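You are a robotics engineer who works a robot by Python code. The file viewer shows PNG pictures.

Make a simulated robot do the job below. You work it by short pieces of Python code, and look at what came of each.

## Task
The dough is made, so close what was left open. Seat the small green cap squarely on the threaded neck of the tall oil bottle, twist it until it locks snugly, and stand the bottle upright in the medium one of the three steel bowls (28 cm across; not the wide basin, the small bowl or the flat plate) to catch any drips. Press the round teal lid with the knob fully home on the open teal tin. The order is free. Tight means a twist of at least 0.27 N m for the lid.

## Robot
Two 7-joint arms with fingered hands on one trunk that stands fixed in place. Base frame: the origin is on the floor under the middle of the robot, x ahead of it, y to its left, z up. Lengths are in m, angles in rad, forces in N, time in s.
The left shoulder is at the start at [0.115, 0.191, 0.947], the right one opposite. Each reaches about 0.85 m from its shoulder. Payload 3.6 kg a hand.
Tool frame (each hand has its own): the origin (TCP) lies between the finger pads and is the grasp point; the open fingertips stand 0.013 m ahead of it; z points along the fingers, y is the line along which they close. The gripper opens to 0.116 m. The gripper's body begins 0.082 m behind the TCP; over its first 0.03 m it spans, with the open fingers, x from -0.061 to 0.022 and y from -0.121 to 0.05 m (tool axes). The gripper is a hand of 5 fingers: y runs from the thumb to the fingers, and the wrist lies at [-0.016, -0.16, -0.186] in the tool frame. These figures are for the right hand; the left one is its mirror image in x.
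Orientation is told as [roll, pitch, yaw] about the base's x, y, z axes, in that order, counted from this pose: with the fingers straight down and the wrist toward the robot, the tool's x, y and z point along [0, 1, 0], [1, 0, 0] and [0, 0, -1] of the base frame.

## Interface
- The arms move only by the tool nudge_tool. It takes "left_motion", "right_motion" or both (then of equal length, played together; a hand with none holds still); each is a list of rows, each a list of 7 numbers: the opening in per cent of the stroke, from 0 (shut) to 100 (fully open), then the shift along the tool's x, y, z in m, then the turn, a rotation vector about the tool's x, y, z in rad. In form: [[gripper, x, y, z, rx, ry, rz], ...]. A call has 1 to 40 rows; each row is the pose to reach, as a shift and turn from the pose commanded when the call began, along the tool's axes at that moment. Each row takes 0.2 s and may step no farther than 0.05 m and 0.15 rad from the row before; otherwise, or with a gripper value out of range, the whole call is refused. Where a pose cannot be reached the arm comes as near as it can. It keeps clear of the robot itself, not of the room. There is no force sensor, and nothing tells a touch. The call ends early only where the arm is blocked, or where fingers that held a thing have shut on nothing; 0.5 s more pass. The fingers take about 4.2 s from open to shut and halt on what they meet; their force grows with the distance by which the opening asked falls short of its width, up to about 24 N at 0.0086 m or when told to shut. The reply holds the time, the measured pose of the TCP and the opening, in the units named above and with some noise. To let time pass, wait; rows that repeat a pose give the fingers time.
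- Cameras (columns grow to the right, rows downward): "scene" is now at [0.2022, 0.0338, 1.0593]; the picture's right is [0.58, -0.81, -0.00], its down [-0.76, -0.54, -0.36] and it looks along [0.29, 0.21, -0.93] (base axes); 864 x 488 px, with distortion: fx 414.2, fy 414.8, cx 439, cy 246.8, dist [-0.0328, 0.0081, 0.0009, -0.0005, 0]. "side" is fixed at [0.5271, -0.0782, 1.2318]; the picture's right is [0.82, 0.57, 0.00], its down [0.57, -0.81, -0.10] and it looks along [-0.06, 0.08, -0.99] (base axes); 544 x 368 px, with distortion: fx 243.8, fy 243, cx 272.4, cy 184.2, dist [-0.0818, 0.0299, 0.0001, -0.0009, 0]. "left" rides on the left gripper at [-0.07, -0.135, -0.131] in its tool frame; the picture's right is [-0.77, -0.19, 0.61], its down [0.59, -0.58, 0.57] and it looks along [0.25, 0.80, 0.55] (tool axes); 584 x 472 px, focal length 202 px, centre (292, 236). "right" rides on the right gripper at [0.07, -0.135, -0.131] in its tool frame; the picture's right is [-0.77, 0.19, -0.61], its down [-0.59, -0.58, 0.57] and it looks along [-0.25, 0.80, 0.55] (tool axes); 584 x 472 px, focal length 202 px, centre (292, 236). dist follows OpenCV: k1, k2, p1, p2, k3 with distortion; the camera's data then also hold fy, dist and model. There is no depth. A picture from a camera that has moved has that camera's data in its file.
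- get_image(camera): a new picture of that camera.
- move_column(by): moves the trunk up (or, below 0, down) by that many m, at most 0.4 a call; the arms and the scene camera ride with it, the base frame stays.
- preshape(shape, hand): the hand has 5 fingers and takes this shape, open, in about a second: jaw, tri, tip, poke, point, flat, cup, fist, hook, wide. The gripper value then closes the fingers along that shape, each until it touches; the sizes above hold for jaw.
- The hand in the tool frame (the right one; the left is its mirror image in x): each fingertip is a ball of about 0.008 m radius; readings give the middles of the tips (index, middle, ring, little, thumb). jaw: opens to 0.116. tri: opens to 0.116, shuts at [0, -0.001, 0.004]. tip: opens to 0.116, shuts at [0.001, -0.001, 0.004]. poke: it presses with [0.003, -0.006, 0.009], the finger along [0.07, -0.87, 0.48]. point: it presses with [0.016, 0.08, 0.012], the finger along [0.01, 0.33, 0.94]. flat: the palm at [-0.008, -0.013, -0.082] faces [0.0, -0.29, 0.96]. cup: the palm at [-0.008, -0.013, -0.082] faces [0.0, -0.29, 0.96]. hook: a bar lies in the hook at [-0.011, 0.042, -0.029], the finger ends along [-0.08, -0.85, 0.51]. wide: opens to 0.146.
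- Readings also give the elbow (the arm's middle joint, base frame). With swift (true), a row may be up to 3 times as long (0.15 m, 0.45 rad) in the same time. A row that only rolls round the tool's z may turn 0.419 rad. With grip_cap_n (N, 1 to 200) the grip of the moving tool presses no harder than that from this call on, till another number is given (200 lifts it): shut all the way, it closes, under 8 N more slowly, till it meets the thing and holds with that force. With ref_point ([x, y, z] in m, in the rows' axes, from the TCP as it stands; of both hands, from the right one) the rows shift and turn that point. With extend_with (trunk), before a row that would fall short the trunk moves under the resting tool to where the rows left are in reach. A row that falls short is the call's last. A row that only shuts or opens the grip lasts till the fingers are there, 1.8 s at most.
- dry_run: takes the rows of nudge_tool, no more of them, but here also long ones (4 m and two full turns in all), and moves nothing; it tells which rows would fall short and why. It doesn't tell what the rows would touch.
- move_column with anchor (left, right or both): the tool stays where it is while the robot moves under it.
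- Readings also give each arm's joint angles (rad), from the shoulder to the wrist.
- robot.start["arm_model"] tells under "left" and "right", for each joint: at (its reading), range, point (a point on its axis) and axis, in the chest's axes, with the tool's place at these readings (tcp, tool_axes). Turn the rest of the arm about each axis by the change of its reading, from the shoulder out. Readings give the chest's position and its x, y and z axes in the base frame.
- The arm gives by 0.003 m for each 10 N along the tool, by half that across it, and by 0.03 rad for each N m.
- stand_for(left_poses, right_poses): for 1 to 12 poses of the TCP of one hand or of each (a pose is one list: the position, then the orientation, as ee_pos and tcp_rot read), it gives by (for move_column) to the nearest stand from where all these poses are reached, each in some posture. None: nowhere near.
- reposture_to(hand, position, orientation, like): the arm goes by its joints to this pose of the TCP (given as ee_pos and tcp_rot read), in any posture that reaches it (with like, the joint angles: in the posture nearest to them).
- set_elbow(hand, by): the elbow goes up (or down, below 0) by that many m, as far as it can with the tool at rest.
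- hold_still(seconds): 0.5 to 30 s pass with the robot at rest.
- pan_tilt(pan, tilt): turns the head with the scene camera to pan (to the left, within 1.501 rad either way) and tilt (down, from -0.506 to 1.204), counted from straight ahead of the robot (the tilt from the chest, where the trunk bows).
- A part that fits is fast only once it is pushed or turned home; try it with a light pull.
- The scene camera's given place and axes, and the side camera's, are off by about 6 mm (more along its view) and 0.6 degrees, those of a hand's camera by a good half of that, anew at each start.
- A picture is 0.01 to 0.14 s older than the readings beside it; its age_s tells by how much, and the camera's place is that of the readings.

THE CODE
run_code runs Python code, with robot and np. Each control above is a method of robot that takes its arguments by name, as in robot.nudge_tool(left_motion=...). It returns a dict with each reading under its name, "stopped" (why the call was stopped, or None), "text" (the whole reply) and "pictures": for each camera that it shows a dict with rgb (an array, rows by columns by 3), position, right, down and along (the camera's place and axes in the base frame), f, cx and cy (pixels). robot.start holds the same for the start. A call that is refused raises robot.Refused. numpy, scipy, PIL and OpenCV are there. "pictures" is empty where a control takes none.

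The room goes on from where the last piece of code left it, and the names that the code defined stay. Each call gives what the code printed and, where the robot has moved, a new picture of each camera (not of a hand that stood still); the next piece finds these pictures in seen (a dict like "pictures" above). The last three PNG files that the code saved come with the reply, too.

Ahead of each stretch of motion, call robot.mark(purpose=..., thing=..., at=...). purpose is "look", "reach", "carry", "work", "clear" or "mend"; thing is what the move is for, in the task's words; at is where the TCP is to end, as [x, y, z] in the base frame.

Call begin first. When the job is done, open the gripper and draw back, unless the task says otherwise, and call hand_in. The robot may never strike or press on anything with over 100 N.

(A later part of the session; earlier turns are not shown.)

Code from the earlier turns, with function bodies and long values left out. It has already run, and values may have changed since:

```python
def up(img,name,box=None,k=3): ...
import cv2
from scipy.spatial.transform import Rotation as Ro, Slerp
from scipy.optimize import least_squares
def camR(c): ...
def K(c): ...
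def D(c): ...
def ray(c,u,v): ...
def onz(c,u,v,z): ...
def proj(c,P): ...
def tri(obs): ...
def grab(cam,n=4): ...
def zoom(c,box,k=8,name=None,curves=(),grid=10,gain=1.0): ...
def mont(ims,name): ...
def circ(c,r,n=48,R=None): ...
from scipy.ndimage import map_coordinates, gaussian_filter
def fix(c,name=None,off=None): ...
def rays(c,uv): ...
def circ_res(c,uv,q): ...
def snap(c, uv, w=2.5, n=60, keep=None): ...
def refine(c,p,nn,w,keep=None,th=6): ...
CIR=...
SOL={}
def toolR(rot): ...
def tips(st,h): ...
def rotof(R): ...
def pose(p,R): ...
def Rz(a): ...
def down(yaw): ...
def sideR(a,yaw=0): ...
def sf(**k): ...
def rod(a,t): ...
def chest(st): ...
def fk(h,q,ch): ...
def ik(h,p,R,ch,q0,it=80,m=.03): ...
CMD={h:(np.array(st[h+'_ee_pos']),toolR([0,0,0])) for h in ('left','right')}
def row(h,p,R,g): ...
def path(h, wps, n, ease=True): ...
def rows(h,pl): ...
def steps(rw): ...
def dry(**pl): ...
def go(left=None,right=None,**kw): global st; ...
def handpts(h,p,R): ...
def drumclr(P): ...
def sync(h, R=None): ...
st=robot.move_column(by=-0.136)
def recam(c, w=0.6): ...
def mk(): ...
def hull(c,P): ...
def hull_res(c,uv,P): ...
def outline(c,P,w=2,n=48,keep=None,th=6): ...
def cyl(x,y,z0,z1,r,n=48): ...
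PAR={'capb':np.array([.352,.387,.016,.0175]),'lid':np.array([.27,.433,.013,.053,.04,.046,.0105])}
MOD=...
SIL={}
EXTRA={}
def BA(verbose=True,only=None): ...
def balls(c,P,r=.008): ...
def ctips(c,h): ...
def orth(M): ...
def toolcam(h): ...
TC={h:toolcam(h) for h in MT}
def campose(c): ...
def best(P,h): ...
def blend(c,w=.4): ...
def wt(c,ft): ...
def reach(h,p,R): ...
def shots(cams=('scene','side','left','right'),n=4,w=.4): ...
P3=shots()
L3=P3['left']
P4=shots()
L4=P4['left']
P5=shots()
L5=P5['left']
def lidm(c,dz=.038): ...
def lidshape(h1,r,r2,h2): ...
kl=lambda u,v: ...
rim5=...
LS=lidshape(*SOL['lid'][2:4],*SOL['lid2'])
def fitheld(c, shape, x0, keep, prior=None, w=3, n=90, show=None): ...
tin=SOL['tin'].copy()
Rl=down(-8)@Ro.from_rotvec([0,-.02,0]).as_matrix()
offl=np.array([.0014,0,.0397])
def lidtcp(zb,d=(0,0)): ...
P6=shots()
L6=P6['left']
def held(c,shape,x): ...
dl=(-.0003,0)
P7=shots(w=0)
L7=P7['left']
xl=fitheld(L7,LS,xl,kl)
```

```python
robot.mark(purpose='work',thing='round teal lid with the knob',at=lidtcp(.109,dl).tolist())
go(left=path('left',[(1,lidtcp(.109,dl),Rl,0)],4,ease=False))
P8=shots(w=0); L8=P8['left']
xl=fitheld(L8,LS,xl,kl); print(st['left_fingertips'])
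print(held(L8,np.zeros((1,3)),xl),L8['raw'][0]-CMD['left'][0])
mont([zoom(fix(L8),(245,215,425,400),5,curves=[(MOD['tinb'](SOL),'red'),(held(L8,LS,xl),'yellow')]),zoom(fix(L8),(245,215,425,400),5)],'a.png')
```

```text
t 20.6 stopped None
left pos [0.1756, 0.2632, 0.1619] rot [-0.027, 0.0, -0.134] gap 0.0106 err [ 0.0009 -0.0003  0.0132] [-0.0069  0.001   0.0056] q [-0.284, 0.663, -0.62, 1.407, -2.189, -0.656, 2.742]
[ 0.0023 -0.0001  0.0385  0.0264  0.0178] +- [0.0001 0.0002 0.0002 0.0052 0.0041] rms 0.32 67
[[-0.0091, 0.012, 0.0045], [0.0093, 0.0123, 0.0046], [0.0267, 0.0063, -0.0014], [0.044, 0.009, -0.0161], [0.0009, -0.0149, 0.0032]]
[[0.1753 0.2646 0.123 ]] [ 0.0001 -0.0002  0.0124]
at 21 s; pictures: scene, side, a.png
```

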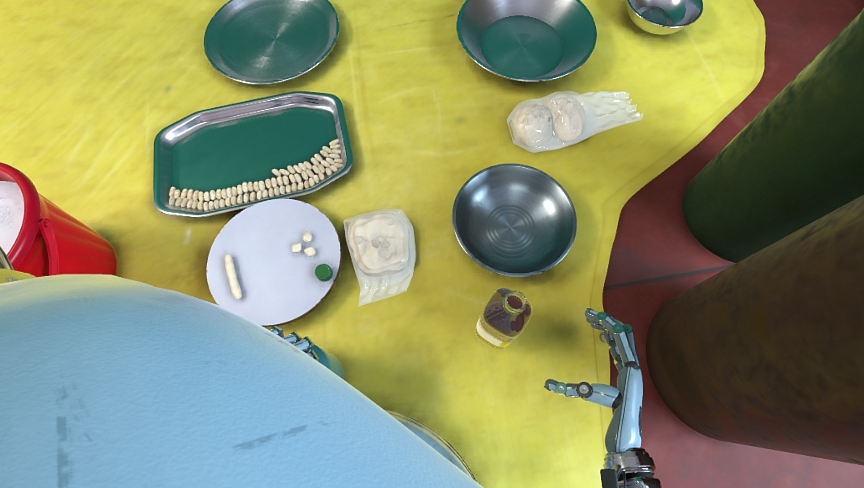

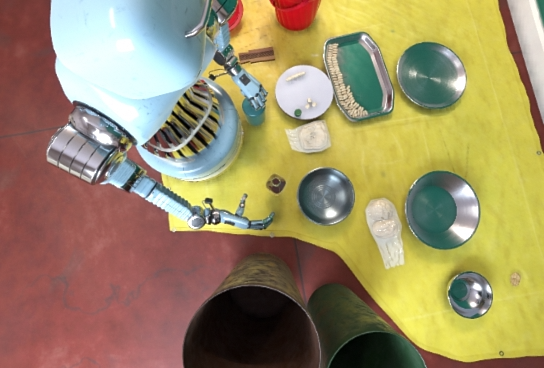

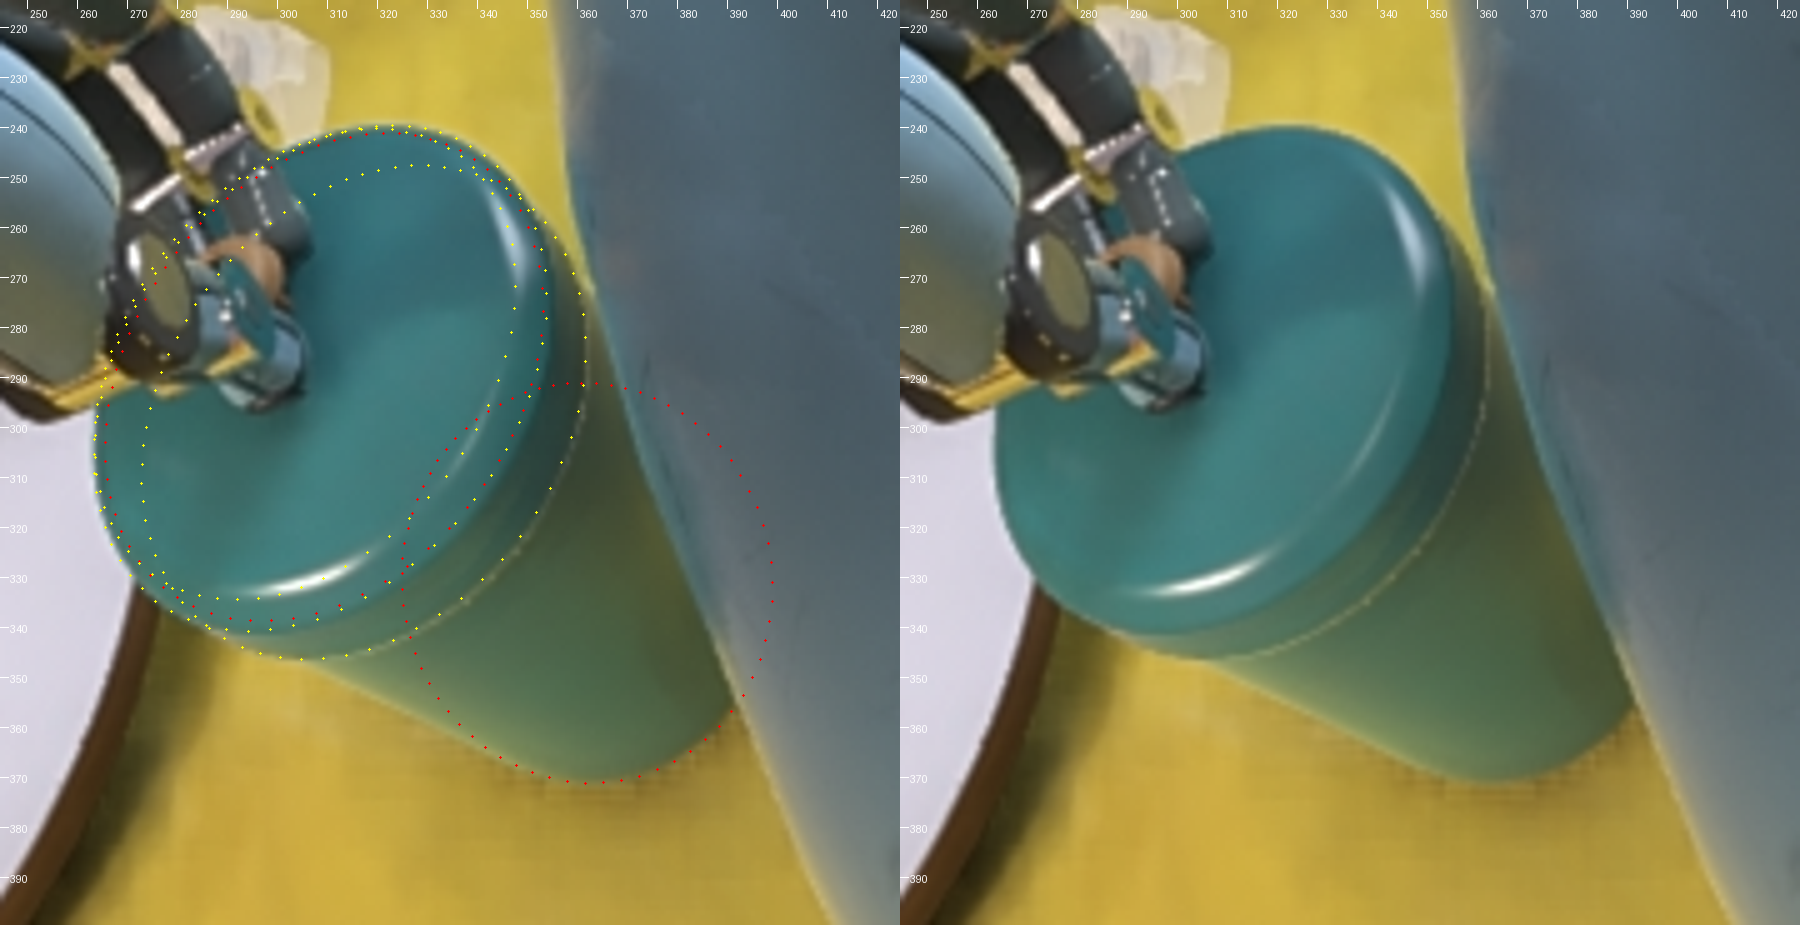

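```python
robot.mark(purpose='work',thing='round teal lid with the knob (light pull to check)',at=lidtcp(.129,dl).tolist())
go(left=path('left',[(1,lidtcp(.129,dl),Rl,0)],5,ease=False))
P9=shots(w=0); L9=P9['left']
xl9=fitheld(L9,LS,xl,kl); print(st['left_fingertips'])
print(held(L9,np.zeros((1,3)),xl9),L9['raw'][0]-CMD['left'][0])
for c in (L6,L8,L9):
    uv=outline(fix(c),MOD['tinb'](SOL),3,120,keep=lambda u,v:v>360 and 365<u<388)
    print('tin lift',least_squares(lambda z:hull_res(fix(c),uv,MOD['tinb'](SOL)+[0,0,z[0]]),[0.],x_scale=.001).x,len(uv))
mont([zoom(fix(L8),(245,215,425,400),5,curves=[(MOD['tinb'](SOL),'red')]),zoom(fix(L9),(245,215,425,400),5,curves=[(MOD['tinb'](SOL),'red')])],'a.png')
mont([zoom(fix(P['scene']),(290,325,360,390),10,curves=[(MOD['tinb'](SOL),'red')]) for P in (P8,P9)],'b.png')
```

```text
t 21.9 stopped None
left pos [0.1745, 0.2619, 0.17] rot [-0.023, 0.001, -0.137] gap 0.0105 err [-0.0002 -0.0016  0.0013] [-0.0028  0.0014  0.0026] q [-0.311, 0.674, -0.611, 1.447, -2.175, -0.651, 2.716]
[ 0.0023 -0.0001  0.0385  0.0264  0.0198] +- [0.0001 0.0002 0.0002 0.005  0.0042] rms 0.27 68
[[-0.0091, 0.012, 0.0045], [0.0093, 0.0123, 0.0046], [0.0267, 0.0063, -0.0014], [0.044, 0.009, -0.0161], [0.0009, -0.0149, 0.0032]]
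[[0.1743 0.2633 0.1312]] [-0.0009 -0.0018  0.0007]
tin lift [-0.0046] 8
tin lift [0.0004] 8
tin lift [-0.0028] 8
at 22 s; pictures: scene, left, side, a.png, b.png
```

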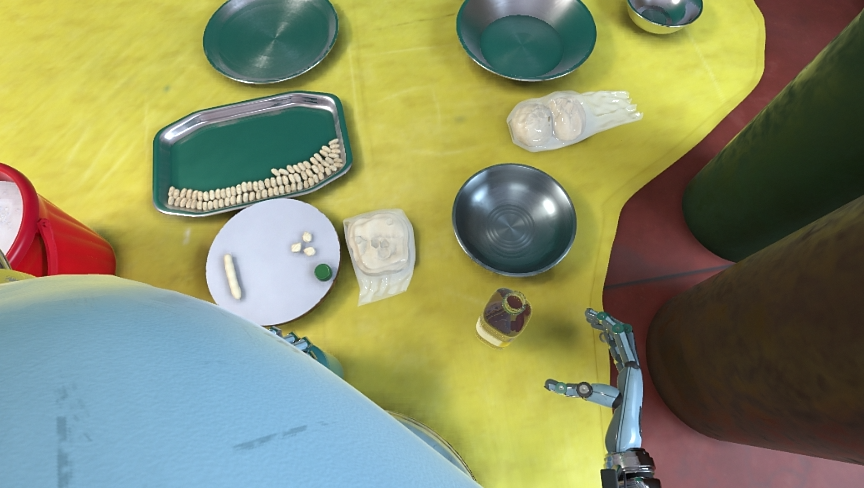

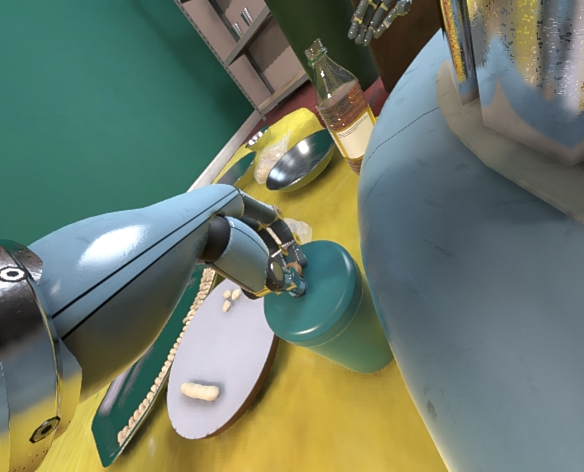

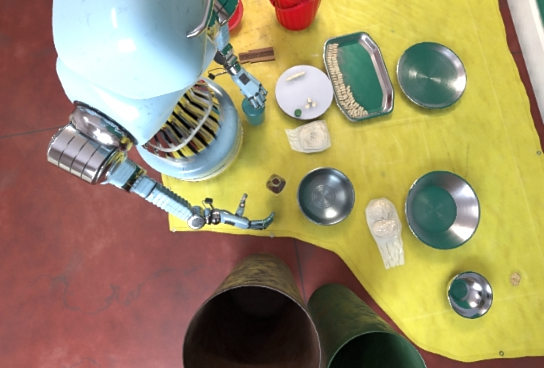

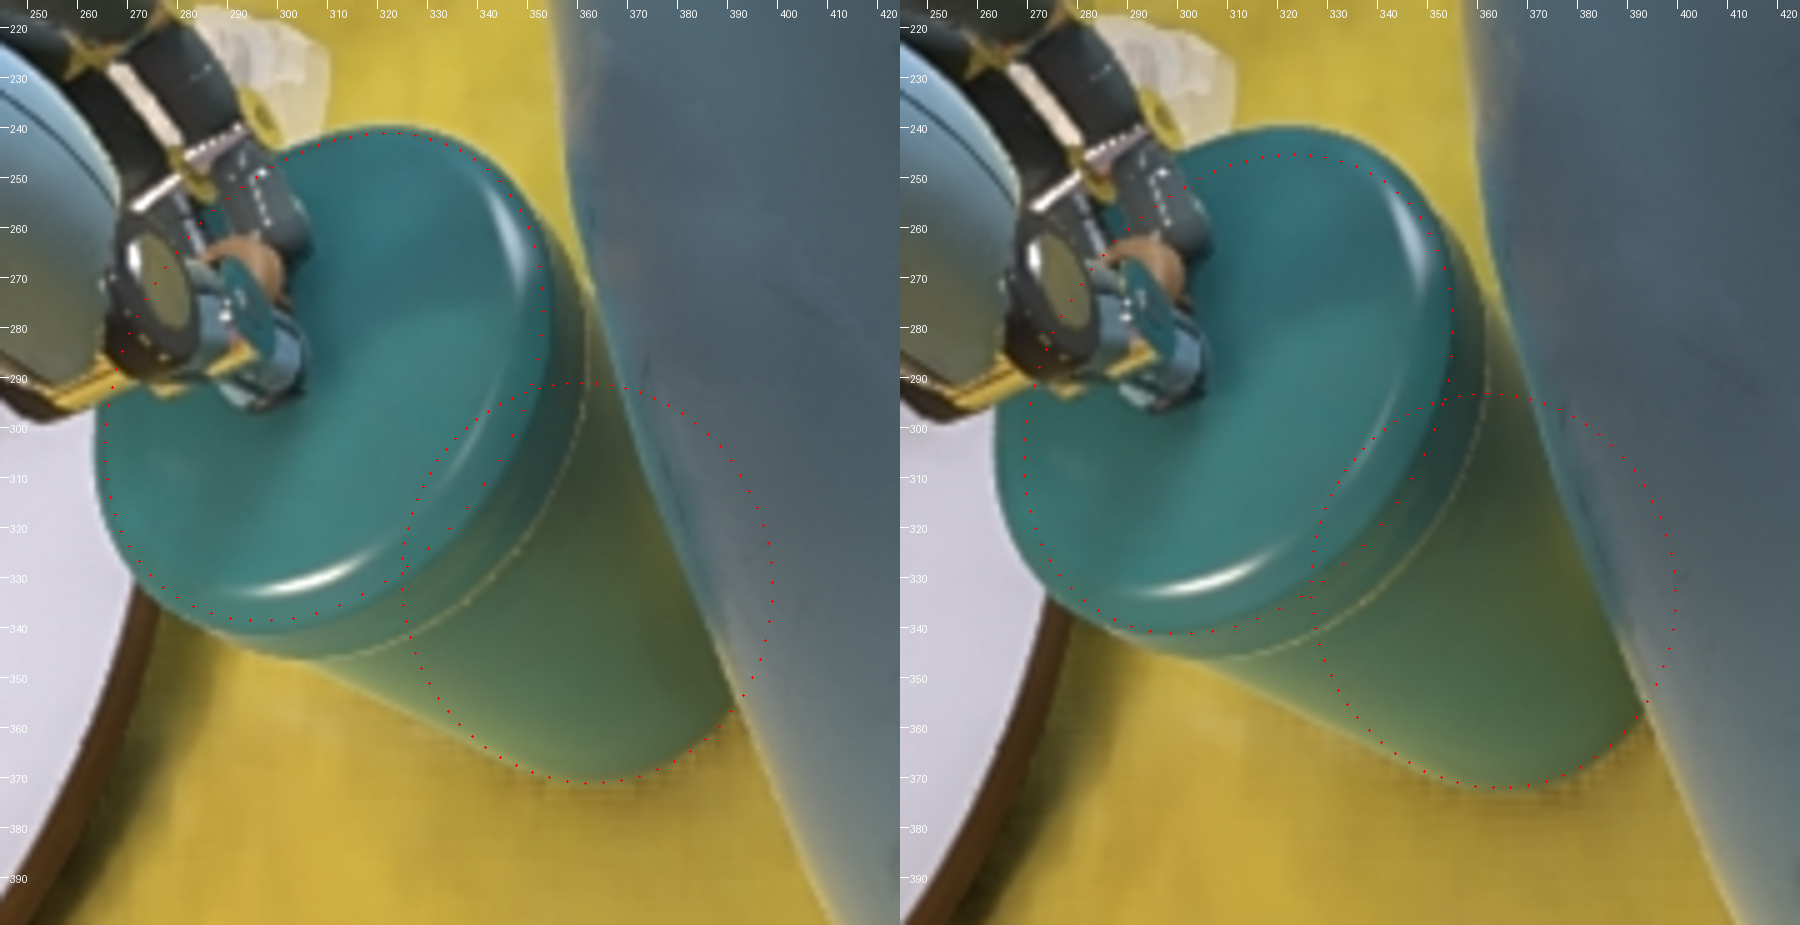

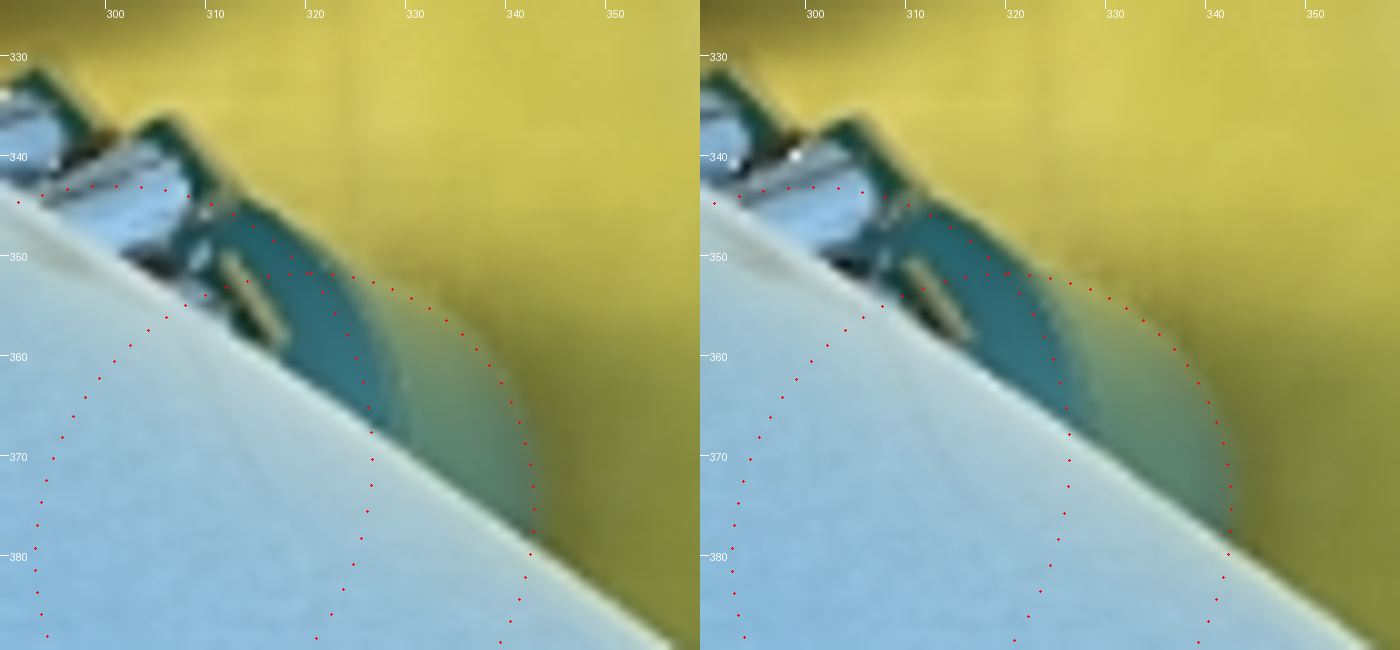

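```python
for P in (P3,P4,P5,P6,P7,P8,P9):
    c=P['left']; s_=c['st']; p,R,_,_=fk('left',s_['left_joint angles'],chest(s_)); pc,Rc=c['cmd']['left']
    print((p-pc)*1e3,(np.array(s_['left_ee_pos'])-pc)*1e3,(c['raw'][0]-pc)*1e3,s_['chest position'])
for c in (L6,L7,L8,L9):
    uv=outline(fix(c),MOD['tinb'](SOL),3,300,keep=lambda u,v:v>349 and 312<u<389)
    r=least_squares(lambda z:hull_res(fix(L8),uv,MOD['tinb'](SOL)+[-.33*z[1],.94*z[1],z[0]]),[0.,0.],x_scale=.001,loss='soft_l1',f_scale=.2)
    print('tin vs hand (dz, lateral) mm',r.x*1e3,r.fun.std(),len(uv))
mont([zoom(c,(280,300,400,385),5) for c in (L7,L8,L9)],'a.png')
print(st['text'])
```

```text
[-1.7507  0.2936 -0.9519] [0.4 1.3 0.5] [-1.0981  0.0391  0.2531] [0.1665, -0.0003, 0.8099]
[-1.3239  0.0844 -0.3752] [0.  0.3 0.1] [-1.8023 -0.5276  0.7607] [0.1665, -0.0003, 0.8098]
[-1.8052 -0.4    -0.5576] [-0.2257  0.3756  1.3   ] [-1.2065 -0.1015  1.4415] [0.1674, -0.0005, 0.8105]
[-0.9889 -0.8448 -1.3939] [-0.3121 -0.8613 -0.7201] [-0.7969 -0.0017  0.3339] [0.1675, -0.0004, 0.8104]
[ 0.7997 -0.2002  2.6038] [ 0.9879 -0.0613  4.4799] [-0.423  -0.6197  3.3258] [0.1675, -0.0008, 0.8101]
[ 1.114   0.3482 11.5689] [ 0.8879 -0.2613 13.1799] [ 0.142  -0.1646 12.4476] [0.1677, 0.0001, 0.81]
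[-1.1612 -0.3103 -1.3627] [-0.2121 -1.5613  1.2799] [-0.8761 -1.792   0.7261] [0.1682, 0.0001, 0.809]
tin vs hand (dz, lateral) mm [-22.5064   0.2836] 0.6097069433001411 66
tin vs hand (dz, lateral) mm [-1.8582 -0.2267] 0.6846503532460531 64
tin vs hand (dz, lateral) mm [-0.1762 -0.5457] 0.5966405721402762 63
tin vs hand (dz, lateral) mm [-7.8147  0.1661] 0.5635831128410297 65
time: 21.9
left_ee_pos: [0.1745, 0.2619, 0.17]
left_tcp_rot: [-0.023, 0.001, -0.137]
left_finger_gap: 0.0105
left_shape: jaw
left_fingertips: [[-0.0091, 0.012, 0.0045], [0.0093, 0.0123, 0.0046], [0.0267, 0.0063, -0.0014], [0.044, 0.009, -0.0161], [0.0009, -0.0149, 0.0032]]
left_joint angles: [-0.311, 0.674, -0.611, 1.447, -2.175, -0.651, 2.716]
left_elbow: [-0.0152, 0.3726, 0.6334]
right_ee_pos: [0.472, -0.102, 0.2309]
right_tcp_rot: [1.045, -0.001, -0.004]
right_finger_gap: 0.1159
right_shape: jaw
right_fingertips: [[0.0087, 0.0656, 0.004], [-0.0096, 0.0657, 0.0048], [-0.0276, 0.0664, 0.0002], [-0.0435, 0.0663, -0.0206], [0.0, -0.0673, 0.0042]]
right_joint angles: [0.194, 0.208, 0.045, 1.332, 2.042, -0.679, -0.997]
right_elbow: [0.0969, -0.2557, 0.4975]
left joints allow a turn about the tool's z of: [2.269, -0.175]
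trunk travel left (down, up): [0.0, 0.762]
chest position: [0.1682, 0.0001, 0.809]
chest axes: [[0.8291, -0.0003, -0.5591], [0.0003, 1.0, -0.0001], [0.5591, -0.0001, 0.8291]]
head pan, tilt: [0.621, 1.201]
at 22 s; pictures: a.png
```

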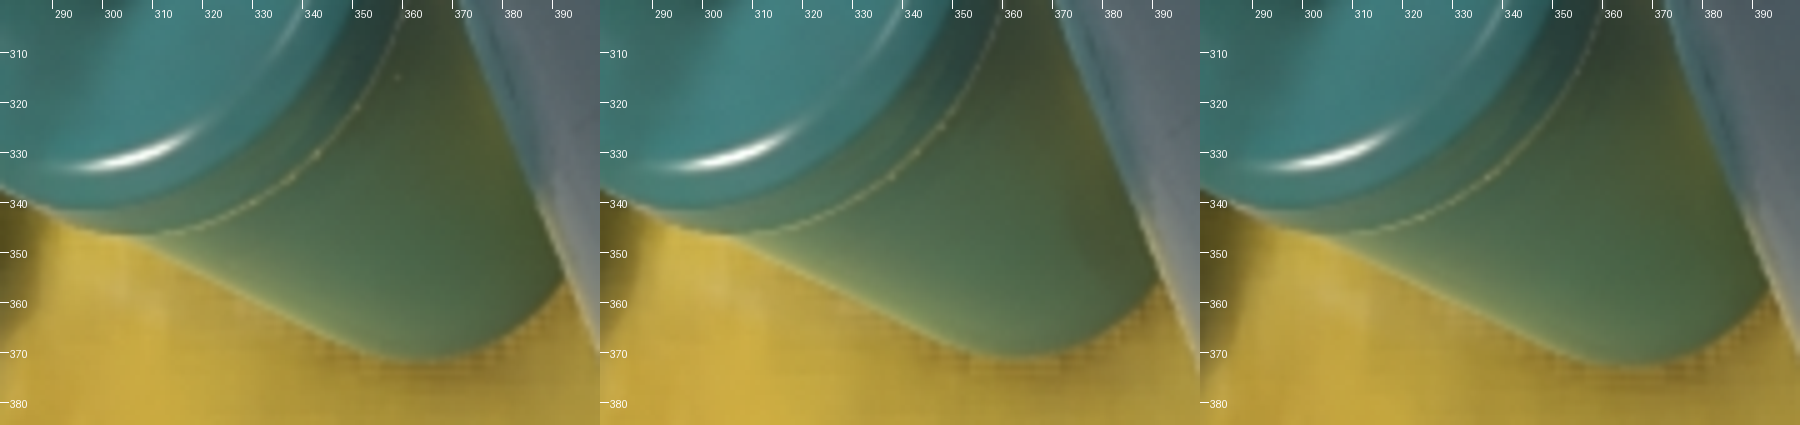

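```python
def gray(c): return cv2.GaussianBlur(cv2.cvtColor(c['rgb'],cv2.COLOR_RGB2GRAY).astype(np.float32),(0,0),1.0)
ref=fix(L8); g0=gray(L8); gm=np.hypot(*np.gradient(g0))
def region(poly):
    m=np.zeros(g0.shape,np.uint8); cv2.fillPoly(m,[np.array(poly,np.int32)],1); v,u=np.nonzero((m>0)&(gm>3)); return np.c_[u,v].astype(float)
UV=[];XYZ=[]
for poly,kind,val in [([(225,300),(255,305),(262,335),(282,350),(270,400),(205,448),(160,430),(160,365)],'z',.043),([(195,280),(222,285),(165,370),(105,465),(85,430)],'z',.025),
    ([(262,160),(325,135),(335,165),(280,195),(262,185)],'z',.055),([(175,5),(250,5),(295,105),(255,125)],'d',2.5),([(302,35),(322,30),(370,100),(355,160),(315,110)],'d',.47),([(345,3),(400,3),(385,40),(350,42)],'d',.55)]:
    uv=region(poly); d=rays(ref,uv); s_=(val-ref['position'][2])/d[:,2] if kind=='z' else np.full(len(d),val)
    UV.append(uv); XYZ.append(ref['position']+d*s_[:,None])
UV=np.concatenate(UV);XYZ=np.concatenate(XYZ); I0=g0[UV[:,1].astype(int),UV[:,0].astype(int)]
def track(c):
    g=gray(c); p0,Ra=L8['tool']; tc=fix(TC['left'])
    def f(x):
        R=Ro.from_rotvec(x[3:6]).as_matrix()@Ra; q=proj(tc,(XYZ-p0-x[:3])@R)
        return map_coordinates(g,[q[:,1],q[:,0]],order=1,mode='nearest')*(1+x[6])+x[7]*100-I0
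    so=least_squares(f,np.r_[c['tool'][0]-p0,0,0,0,0,0],loss='soft_l1',f_scale=3,x_scale=[.001]*6+[.01]*2)
    print('hand from stop mm',(so.x[:3]*1e3).round(2),'rot',so.x[3:6],'cmd z from stop',round((c['cmd']['left'][0][2]-p0[2])*1e3,2),'lag',((p0+so.x[:3]-c['cmd']['left'][0])*1e3).round(2),'rms',so.fun.std().round(1)); return so.x
for c in (L6,L7,L8,L9): track(c)
```

```text
hand from stop mm [-0.21  0.24 19.29] rot [ 0.0026 -0.0022 -0.0015] cmd z from stop 20.19 lag [ 0.01  0.03 -0.9 ] rms 8.6
hand from stop mm [0.21 0.28 0.28] rot [-0.     -0.003  -0.0008] cmd z from stop -3.81 lag [0.72 0.06 4.09] rms 4.6
hand from stop mm [0. 0. 0.] rot [0. 0. 0.] cmd z from stop -12.81 lag [ 0.51 -0.21 12.81] rms 0.0
hand from stop mm [-0.55 -0.78  6.88] rot [ 0.0017 -0.0005 -0.0012] cmd z from stop 7.19 lag [-0.03 -0.99 -0.3 ] rms 6.4
at 22 s; pictures: none, as the robot has not moved
```

```python
robot.mark(purpose='work',thing='round teal lid with the knob (lift clear after the pull freed it)',at=lidtcp(.162,dl).tolist())
go(left=path('left',[(1,lidtcp(.162,dl),Rl,0)],4))
P10=shots(); L10=P10['left']
xl=fitheld(L10,LS,xl,kl); print(st['left_fingertips'])
print(held(L10,np.zeros((1,3)),xl))
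mont([zoom(fix(L10),(255,230,390,365),6.6,curves=[(MOD['tinb'](SOL),'red'),(held(L10,LS,xl),'yellow')]),zoom(fix(L10),(255,230,390,365),6.6)],'a.png')
```

```text
t 23.2 stopped None
left pos [0.1755, 0.2645, 0.2008] rot [-0.023, -0.001, -0.137] gap 0.0105 err [ 0.0008  0.001  -0.0009] [-0.0031 -0.0006  0.0026] q [-0.403, 0.721, -0.567, 1.597, -2.131, -0.616, 2.648]
[ 0.0022  0.      0.0392 -0.0063  0.0386] +- [0.0001 0.0002 0.0002 0.0055 0.0044] rms 0.29 69
[[-0.0091, 0.012, 0.0045], [0.0093, 0.0123, 0.0046], [0.0267, 0.0063, -0.0014], [0.044, 0.009, -0.0161], [0.0009, -0.0149, 0.0032]]
[[0.1753 0.2655 0.1621]]
at 23 s; pictures: scene, left, side, a.png
```

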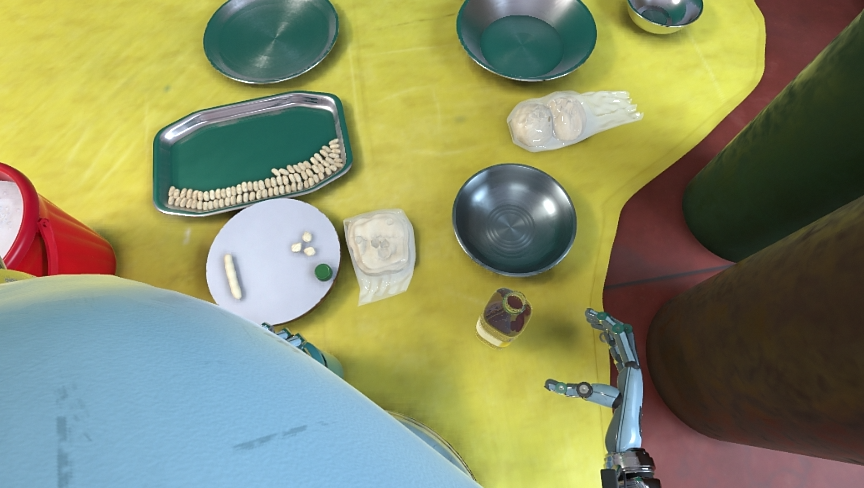

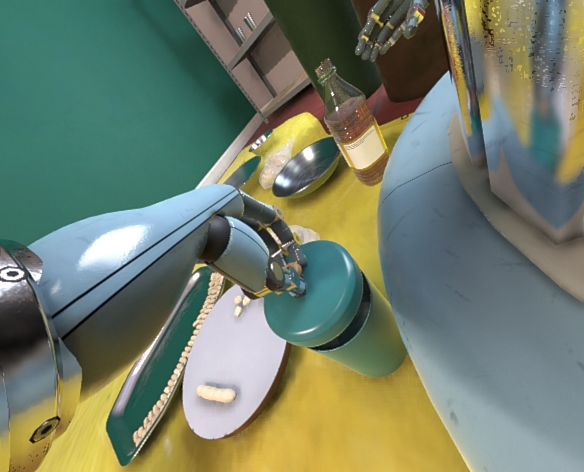

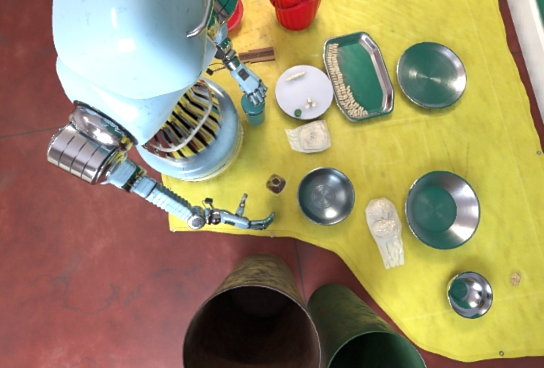

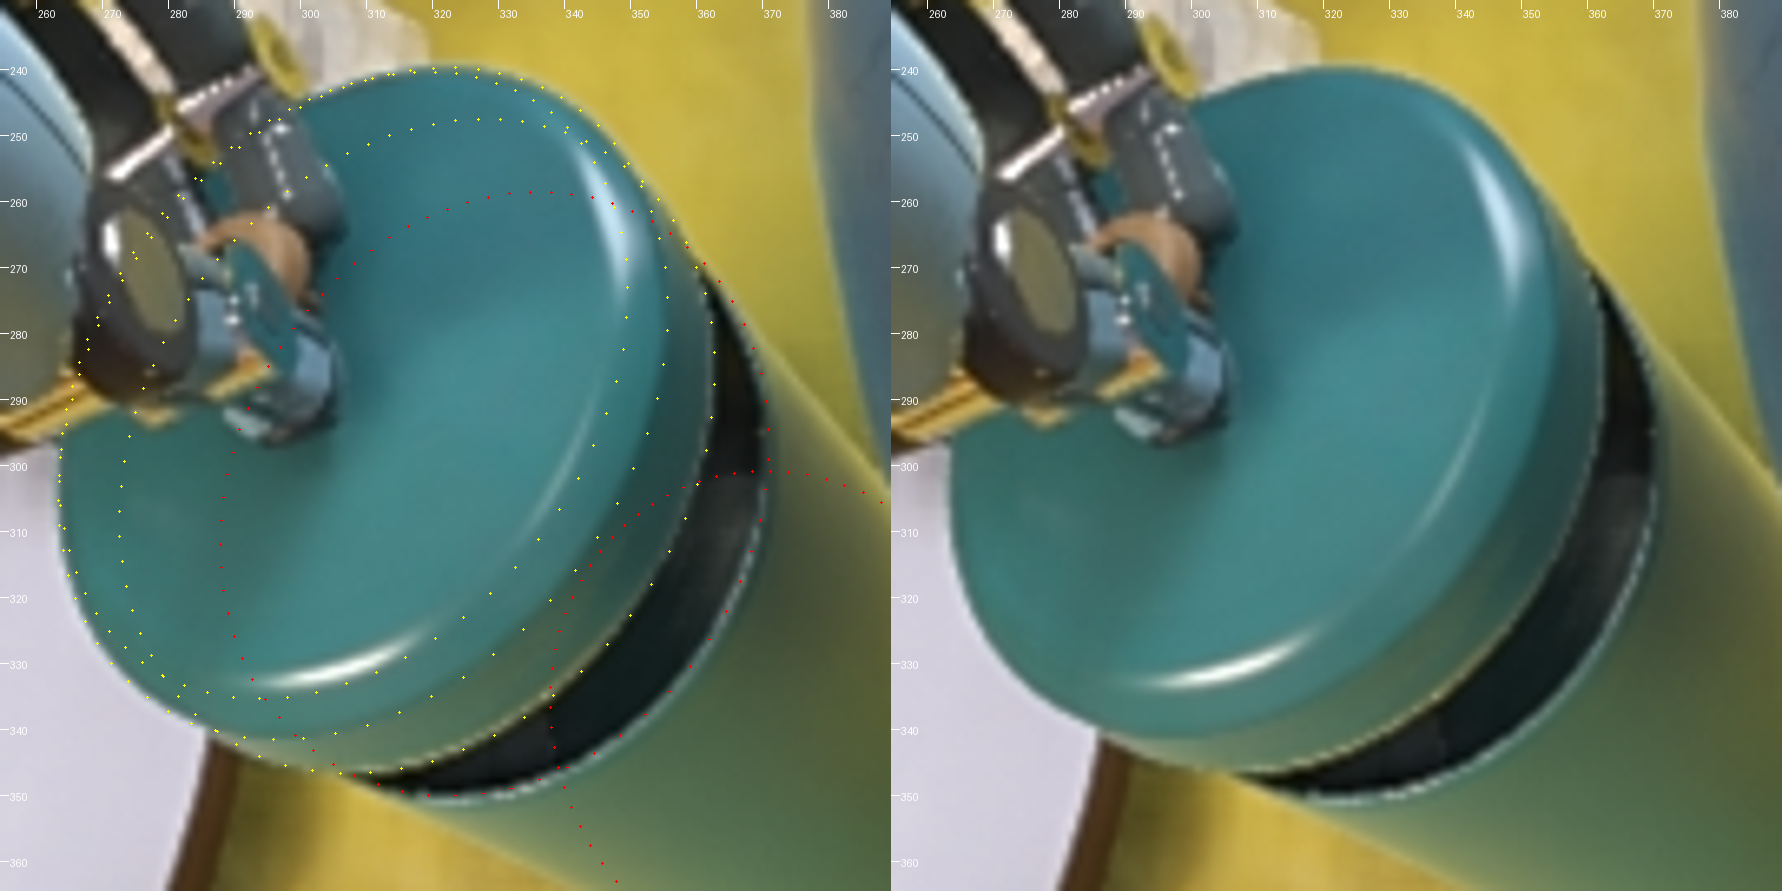

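```python
robot.mark(purpose='work',thing='round teal lid with the knob',at=lidtcp(.12,dl).tolist())
SEQ=[]
for zb,n in ((.129,4),(.1255,1),(.1228,1),(.120,1)):
    go(left=path('left',[(1,lidtcp(zb,dl),Rl,0)],n,ease=False)); SEQ.append(shots(('left',),2,w=0)['left'])
for c in SEQ: track(c); fitheld(c,LS,xl,kl)
```

```text
t 24.4 stopped None
left pos [0.1739, 0.2641, 0.1693] rot [-0.022, -0.003, -0.136] gap 0.0105 err [-0.0008  0.0006  0.0006] [-0.0024 -0.0027  0.0036] q [-0.305, 0.672, -0.613, 1.438, -2.182, -0.653, 2.724]
t 24.9 stopped None
left pos [0.1748, 0.2632, 0.1657] rot [-0.022, -0.001, -0.136] gap 0.0105 err [ 0.0001 -0.0003  0.0005] [-0.0021 -0.0007  0.0036] q [-0.297, 0.668, -0.616, 1.424, -2.183, -0.658, 2.728]
t 25.4 stopped None
left pos [0.1752, 0.2627, 0.1644] rot [-0.022, -0.001, -0.136] gap 0.0105 err [ 0.0005 -0.0008  0.0019] [-0.0021 -0.0007  0.0036] q [-0.29, 0.665, -0.621, 1.414, -2.185, -0.661, 2.733]
t 25.9 stopped None
left pos [0.1743, 0.2619, 0.1602] rot [-0.024, -0.001, -0.136] gap 0.0105 err [-0.0004 -0.0016  0.0005] [-0.0041 -0.0004  0.0036] q [-0.284, 0.665, -0.625, 1.405, -2.185, -0.663, 2.738]
hand from stop mm [-0.06 -0.05  7.3 ] rot [ 0.0014 -0.0027 -0.0015] cmd z from stop 7.19 lag [ 0.45 -0.27  0.12] rms 6.2
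[0.0024 0.     0.0387 0.0255 0.0241] +- [0.0001 0.0002 0.0002 0.0051 0.0045] rms 0.33 70
hand from stop mm [-0.44  0.23  3.88] rot [ 0.0022 -0.0013 -0.0014] cmd z from stop 3.69 lag [0.08 0.01 0.19] rms 5.4
[0.0024 0.     0.0386 0.0231 0.0194] +- [0.0001 0.0002 0.0002 0.0051 0.004 ] rms 0.3 70
hand from stop mm [-0.3   0.09  1.94] rot [ 0.0017 -0.0014 -0.0011] cmd z from stop 0.99 lag [ 0.21 -0.12  0.95] rms 5.4
[ 0.0023 -0.0001  0.0386  0.0264  0.0166] +- [0.0001 0.0002 0.0002 0.0052 0.0043] rms 0.32 70
hand from stop mm [-0.22 -0.04  0.17] rot [ 0.0006 -0.0009 -0.0011] cmd z from stop -1.81 lag [ 0.29 -0.25  1.98] rms 4.5
[0.0021 0.     0.0386 0.0243 0.0148] +- [0.0001 0.0002 0.0002 0.0056 0.004 ] rms 0.34 68
at 26 s; pictures: scene, left, side
```

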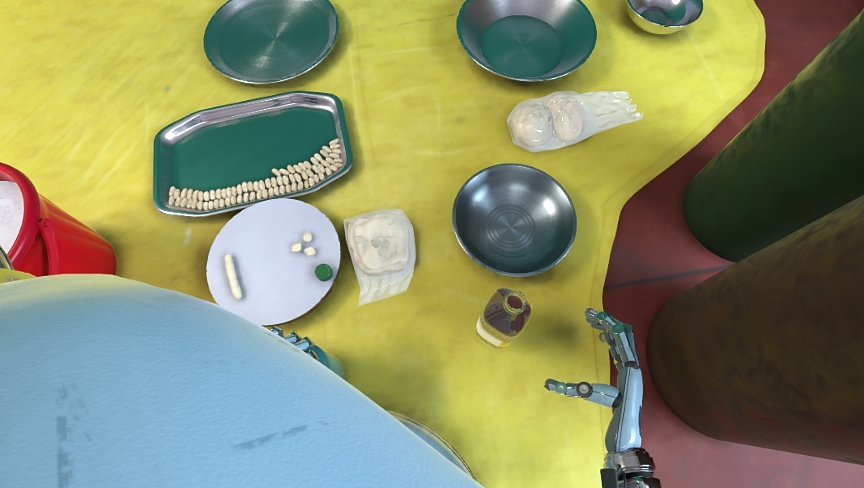

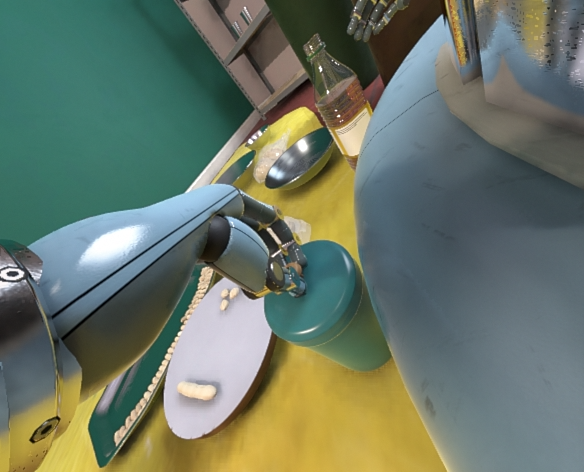

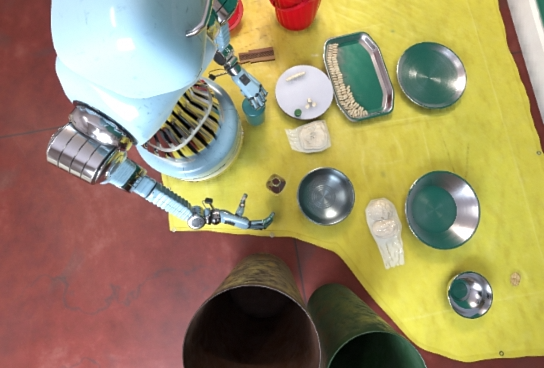

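```python
robot.mark(purpose='work',thing='round teal lid with the knob',at=lidtcp(.109,dl).tolist())
go(left=path('left',[(1,lidtcp(.109,dl),Rl,0)],3,ease=False)); SEQ.append(shots(('left',),3,w=0)['left']); track(SEQ[-1]); fitheld(SEQ[-1],LS,xl,kl)
robot.mark(purpose='work',thing='round teal lid with the knob (light pull to check)',at=lidtcp(.1227,dl).tolist())
go(left=[(lidtcp(z,dl),Rl,0) for z in (.114,.119,.1215,.1227)]); SEQ.append(shots(('left',),3,w=0)['left']); track(SEQ[-1]); fitheld(SEQ[-1],LS,xl,kl)
print(st['left_fingertips'])
```

```text
t 26.7 stopped None
left pos [0.1745, 0.2618, 0.1599] rot [-0.025, 0.001, -0.135] gap 0.0106 err [-0.0002 -0.0017  0.0112] [-0.0048  0.0017  0.0046] q [-0.281, 0.667, -0.628, 1.405, -2.178, -0.658, 2.737]
hand from stop mm [-0.07 -0.22 -0.11] rot [-0.0001  0.0023 -0.0006] cmd z from stop -12.81 lag [ 0.44 -0.44 12.71] rms 4.4
[0.0023 0.     0.0383 0.0205 0.0166] +- [0.0001 0.0002 0.0002 0.0054 0.0041] rms 0.29 69
t 27.8 stopped None
left pos [0.1748, 0.263, 0.1631] rot [-0.023, -0.001, -0.137] gap 0.0105 err [ 0.0001 -0.0005  0.0007] [-0.0031 -0.0006  0.0026] q [-0.286, 0.67, -0.628, 1.414, -2.173, -0.663, 2.728]
hand from stop mm [ 0.19 -0.    1.38] rot [ 0.0015 -0.0009 -0.0012] cmd z from stop 0.89 lag [ 0.71 -0.22  0.5 ] rms 4.6
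[0.0022 0.0001 0.0386 0.0223 0.0101] +- [0.0001 0.0002 0.0002 0.0057 0.004 ] rms 0.37 69
[[-0.0091, 0.012, 0.0045], [0.0093, 0.0123, 0.0046], [0.0267, 0.0063, -0.0014], [0.044, 0.009, -0.0161], [0.0009, -0.0149, 0.0032]]
at 28 s; pictures: scene, side
```

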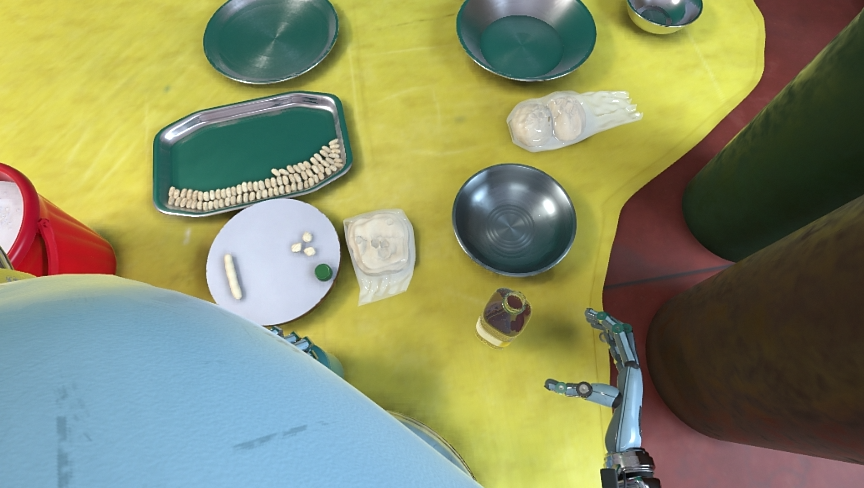

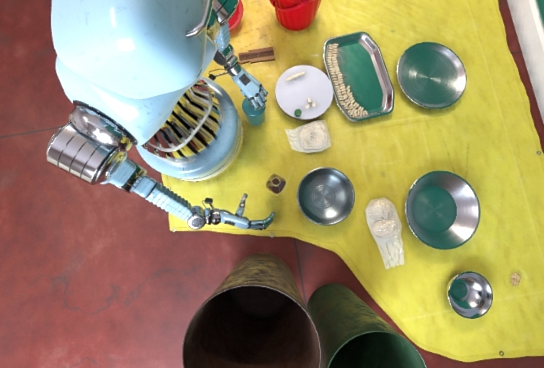

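```python
def edgepos(c,p,nn,w=3):
    img=c['rgb'].astype(float); ch_=img[...,0]-img[...,2]; s=np.arange(-w,w+.01,.25); out=[]
    for pi,ni in zip(p,nn):
        q=pi+s[:,None]*ni; v=map_coordinates(ch_,[q[:,1],q[:,0]],order=3); g=np.abs(np.gradient(v)); g=np.maximum(g-.4*g.max(),0); out.append((g*s).sum()/g.sum())
    return np.array(out)
cb=circ([*SOL['tin'][:2],SOL['tinz'][0]],SOL['tinz'][1],240); pb=proj(ref,cb); tb=np.roll(pb,-1,0)-np.roll(pb,1,0); nb=np.c_[tb[:,1],-tb[:,0]]; nb/=np.linalg.norm(nb,axis=1)[:,None]
m=(pb[:,1]>359)&(pb[:,0]>352); sens=((proj(ref,cb+[0,0,.001])-pb)*nb).sum(1)[m]
e8=edgepos(L8,pb[m],nb[m])
for c in [L7,L8,L9]+SEQ:
    s_=c['st']; p,R,_,_=fk('left',s_['left_joint angles'],chest(s_)); pc,Rc=c['cmd']['left']
    e=edgepos(c,pb[m],nb[m])-e8
    z=np.array([p[2]+.001,s_['left_ee_pos'][2],c['raw'][0][2]])
    print('cmd %.1f'%((pc[2]-L8['tool'][0][2])*1e3),'meas',((z-L8['tool'][0][2])*1e3).round(1),'mean %.2f'%((z.mean()-L8['tool'][0][2])*1e3),'tin vs hand %.2f'%(e@sens/(sens@sens)),c['age_s'])
```

```text
cmd -3.8 meas [-0.2  0.7 -0.5] mean -0.01 tin vs hand -2.56 0.095
cmd -12.8 meas [-0.2  0.4 -0.4] mean -0.08 tin vs hand 0.00 0.099
cmd 7.2 meas [6.8 8.5 7.9] mean 7.73 tin vs hand -7.95 0.072
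cmd 7.2 meas [6.7 7.8 7.2] mean 7.22 tin vs hand -9.14 0.099
cmd 3.7 meas [4.  4.2 3.7] mean 3.97 tin vs hand -4.92 0.085
cmd 1.0 meas [2.  2.9 1.9] mean 2.24 tin vs hand -3.72 0.087
cmd -1.8 meas [ 0.3 -1.3 -0.4] mean -0.48 tin vs hand -0.59 0.072
cmd -12.8 meas [-1.5 -1.6 -0.4] mean -1.19 tin vs hand 0.93 0.092
cmd 0.9 meas [-0.5  1.6  0.8] mean 0.63 tin vs hand -2.80 0.08
at 28 s; pictures: none, as the robot has not moved
```

```python
def report(c):
    track(c); s_=c['st']; p,R,_,_=fk('left',s_['left_joint angles'],chest(s_)); pc,Rc=c['cmd']['left']
    e=edgepos(c,pb[m],nb[m])-e8; z=np.array([p[2]+.001,s_['left_ee_pos'][2],c['raw'][0][2]])
    print('   meas',((z-L8['tool'][0][2])*1e3).round(1),'mean %.2f'%((z.mean()-L8['tool'][0][2])*1e3),'tin vs hand %.2f'%(e@sens/(sens@sens))); fitheld(c,LS,xl,kl)
robot.mark(purpose='work',thing='round teal lid with the knob (light pull to check)',at=lidtcp(.1242,dl).tolist())
go(left=[(lidtcp(.1242,dl),Rl,0)]); SEQ.append(shots(('left',),4,w=0)['left']); report(SEQ[-1])
```

```text
t 28.1 stopped None
left pos [0.176, 0.2627, 0.1645] rot [-0.021, -0.001, -0.137] gap 0.0105 err [ 0.0013 -0.0008  0.0006] [-0.0011 -0.0009  0.0026] q [-0.29, 0.672, -0.627, 1.419, -2.173, -0.663, 2.726]
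hand from stop mm [-0.08  0.12  2.17] rot [ 0.0015 -0.0004 -0.0012] cmd z from stop 2.39 lag [ 0.43 -0.09 -0.21] rms 5.2
   meas [0.9 3.  2.2] mean 2.01 tin vs hand -2.12
[0.0023 0.0002 0.0387 0.0201 0.0159] +- [0.0001 0.0002 0.0002 0.0055 0.0042] rms 0.3 69
at 28 s; pictures: scene, side
```

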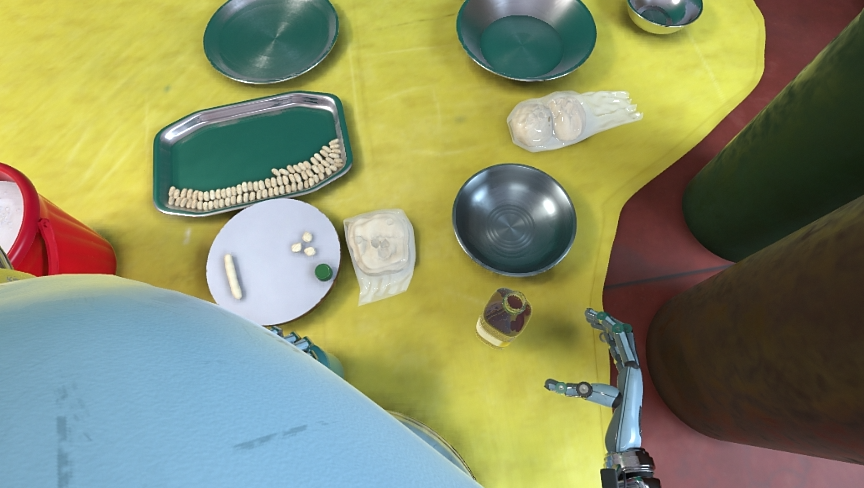

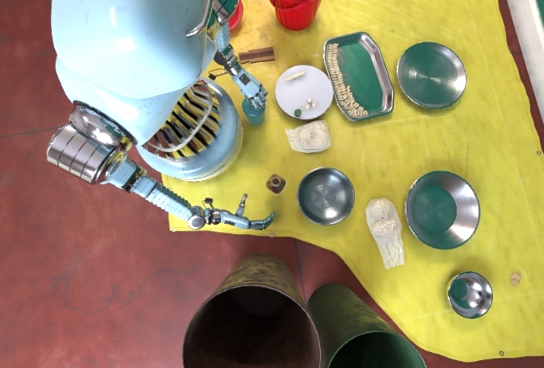

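```python
robot.mark(purpose='work',thing='round teal lid with the knob (light pull to check)',at=lidtcp(.1255,dl).tolist())
go(left=[(lidtcp(.1255,dl),Rl,0)]*2); SEQ.append(shots(('left',),4,w=0)['left']); report(SEQ[-1])
```

```text
t 28.6 stopped None
left pos [0.1749, 0.2634, 0.1662] rot [-0.021, -0.001, -0.137] gap 0.0105 err [ 0.0002 -0.0001  0.001 ] [-0.0011 -0.0009  0.0026] q [-0.295, 0.674, -0.625, 1.428, -2.169, -0.66, 2.721]
hand from stop mm [-0.12  0.3   3.95] rot [ 0.0019 -0.0013 -0.0014] cmd z from stop 3.69 lag [0.39 0.08 0.26] rms 5.6
   meas [2.5 4.7 4.6] mean 3.91 tin vs hand -4.13
[0.0023 0.0002 0.0387 0.0201 0.0151] +- [0.0001 0.0002 0.0002 0.0055 0.0041] rms 0.29 69
at 29 s; pictures: scene, side
```

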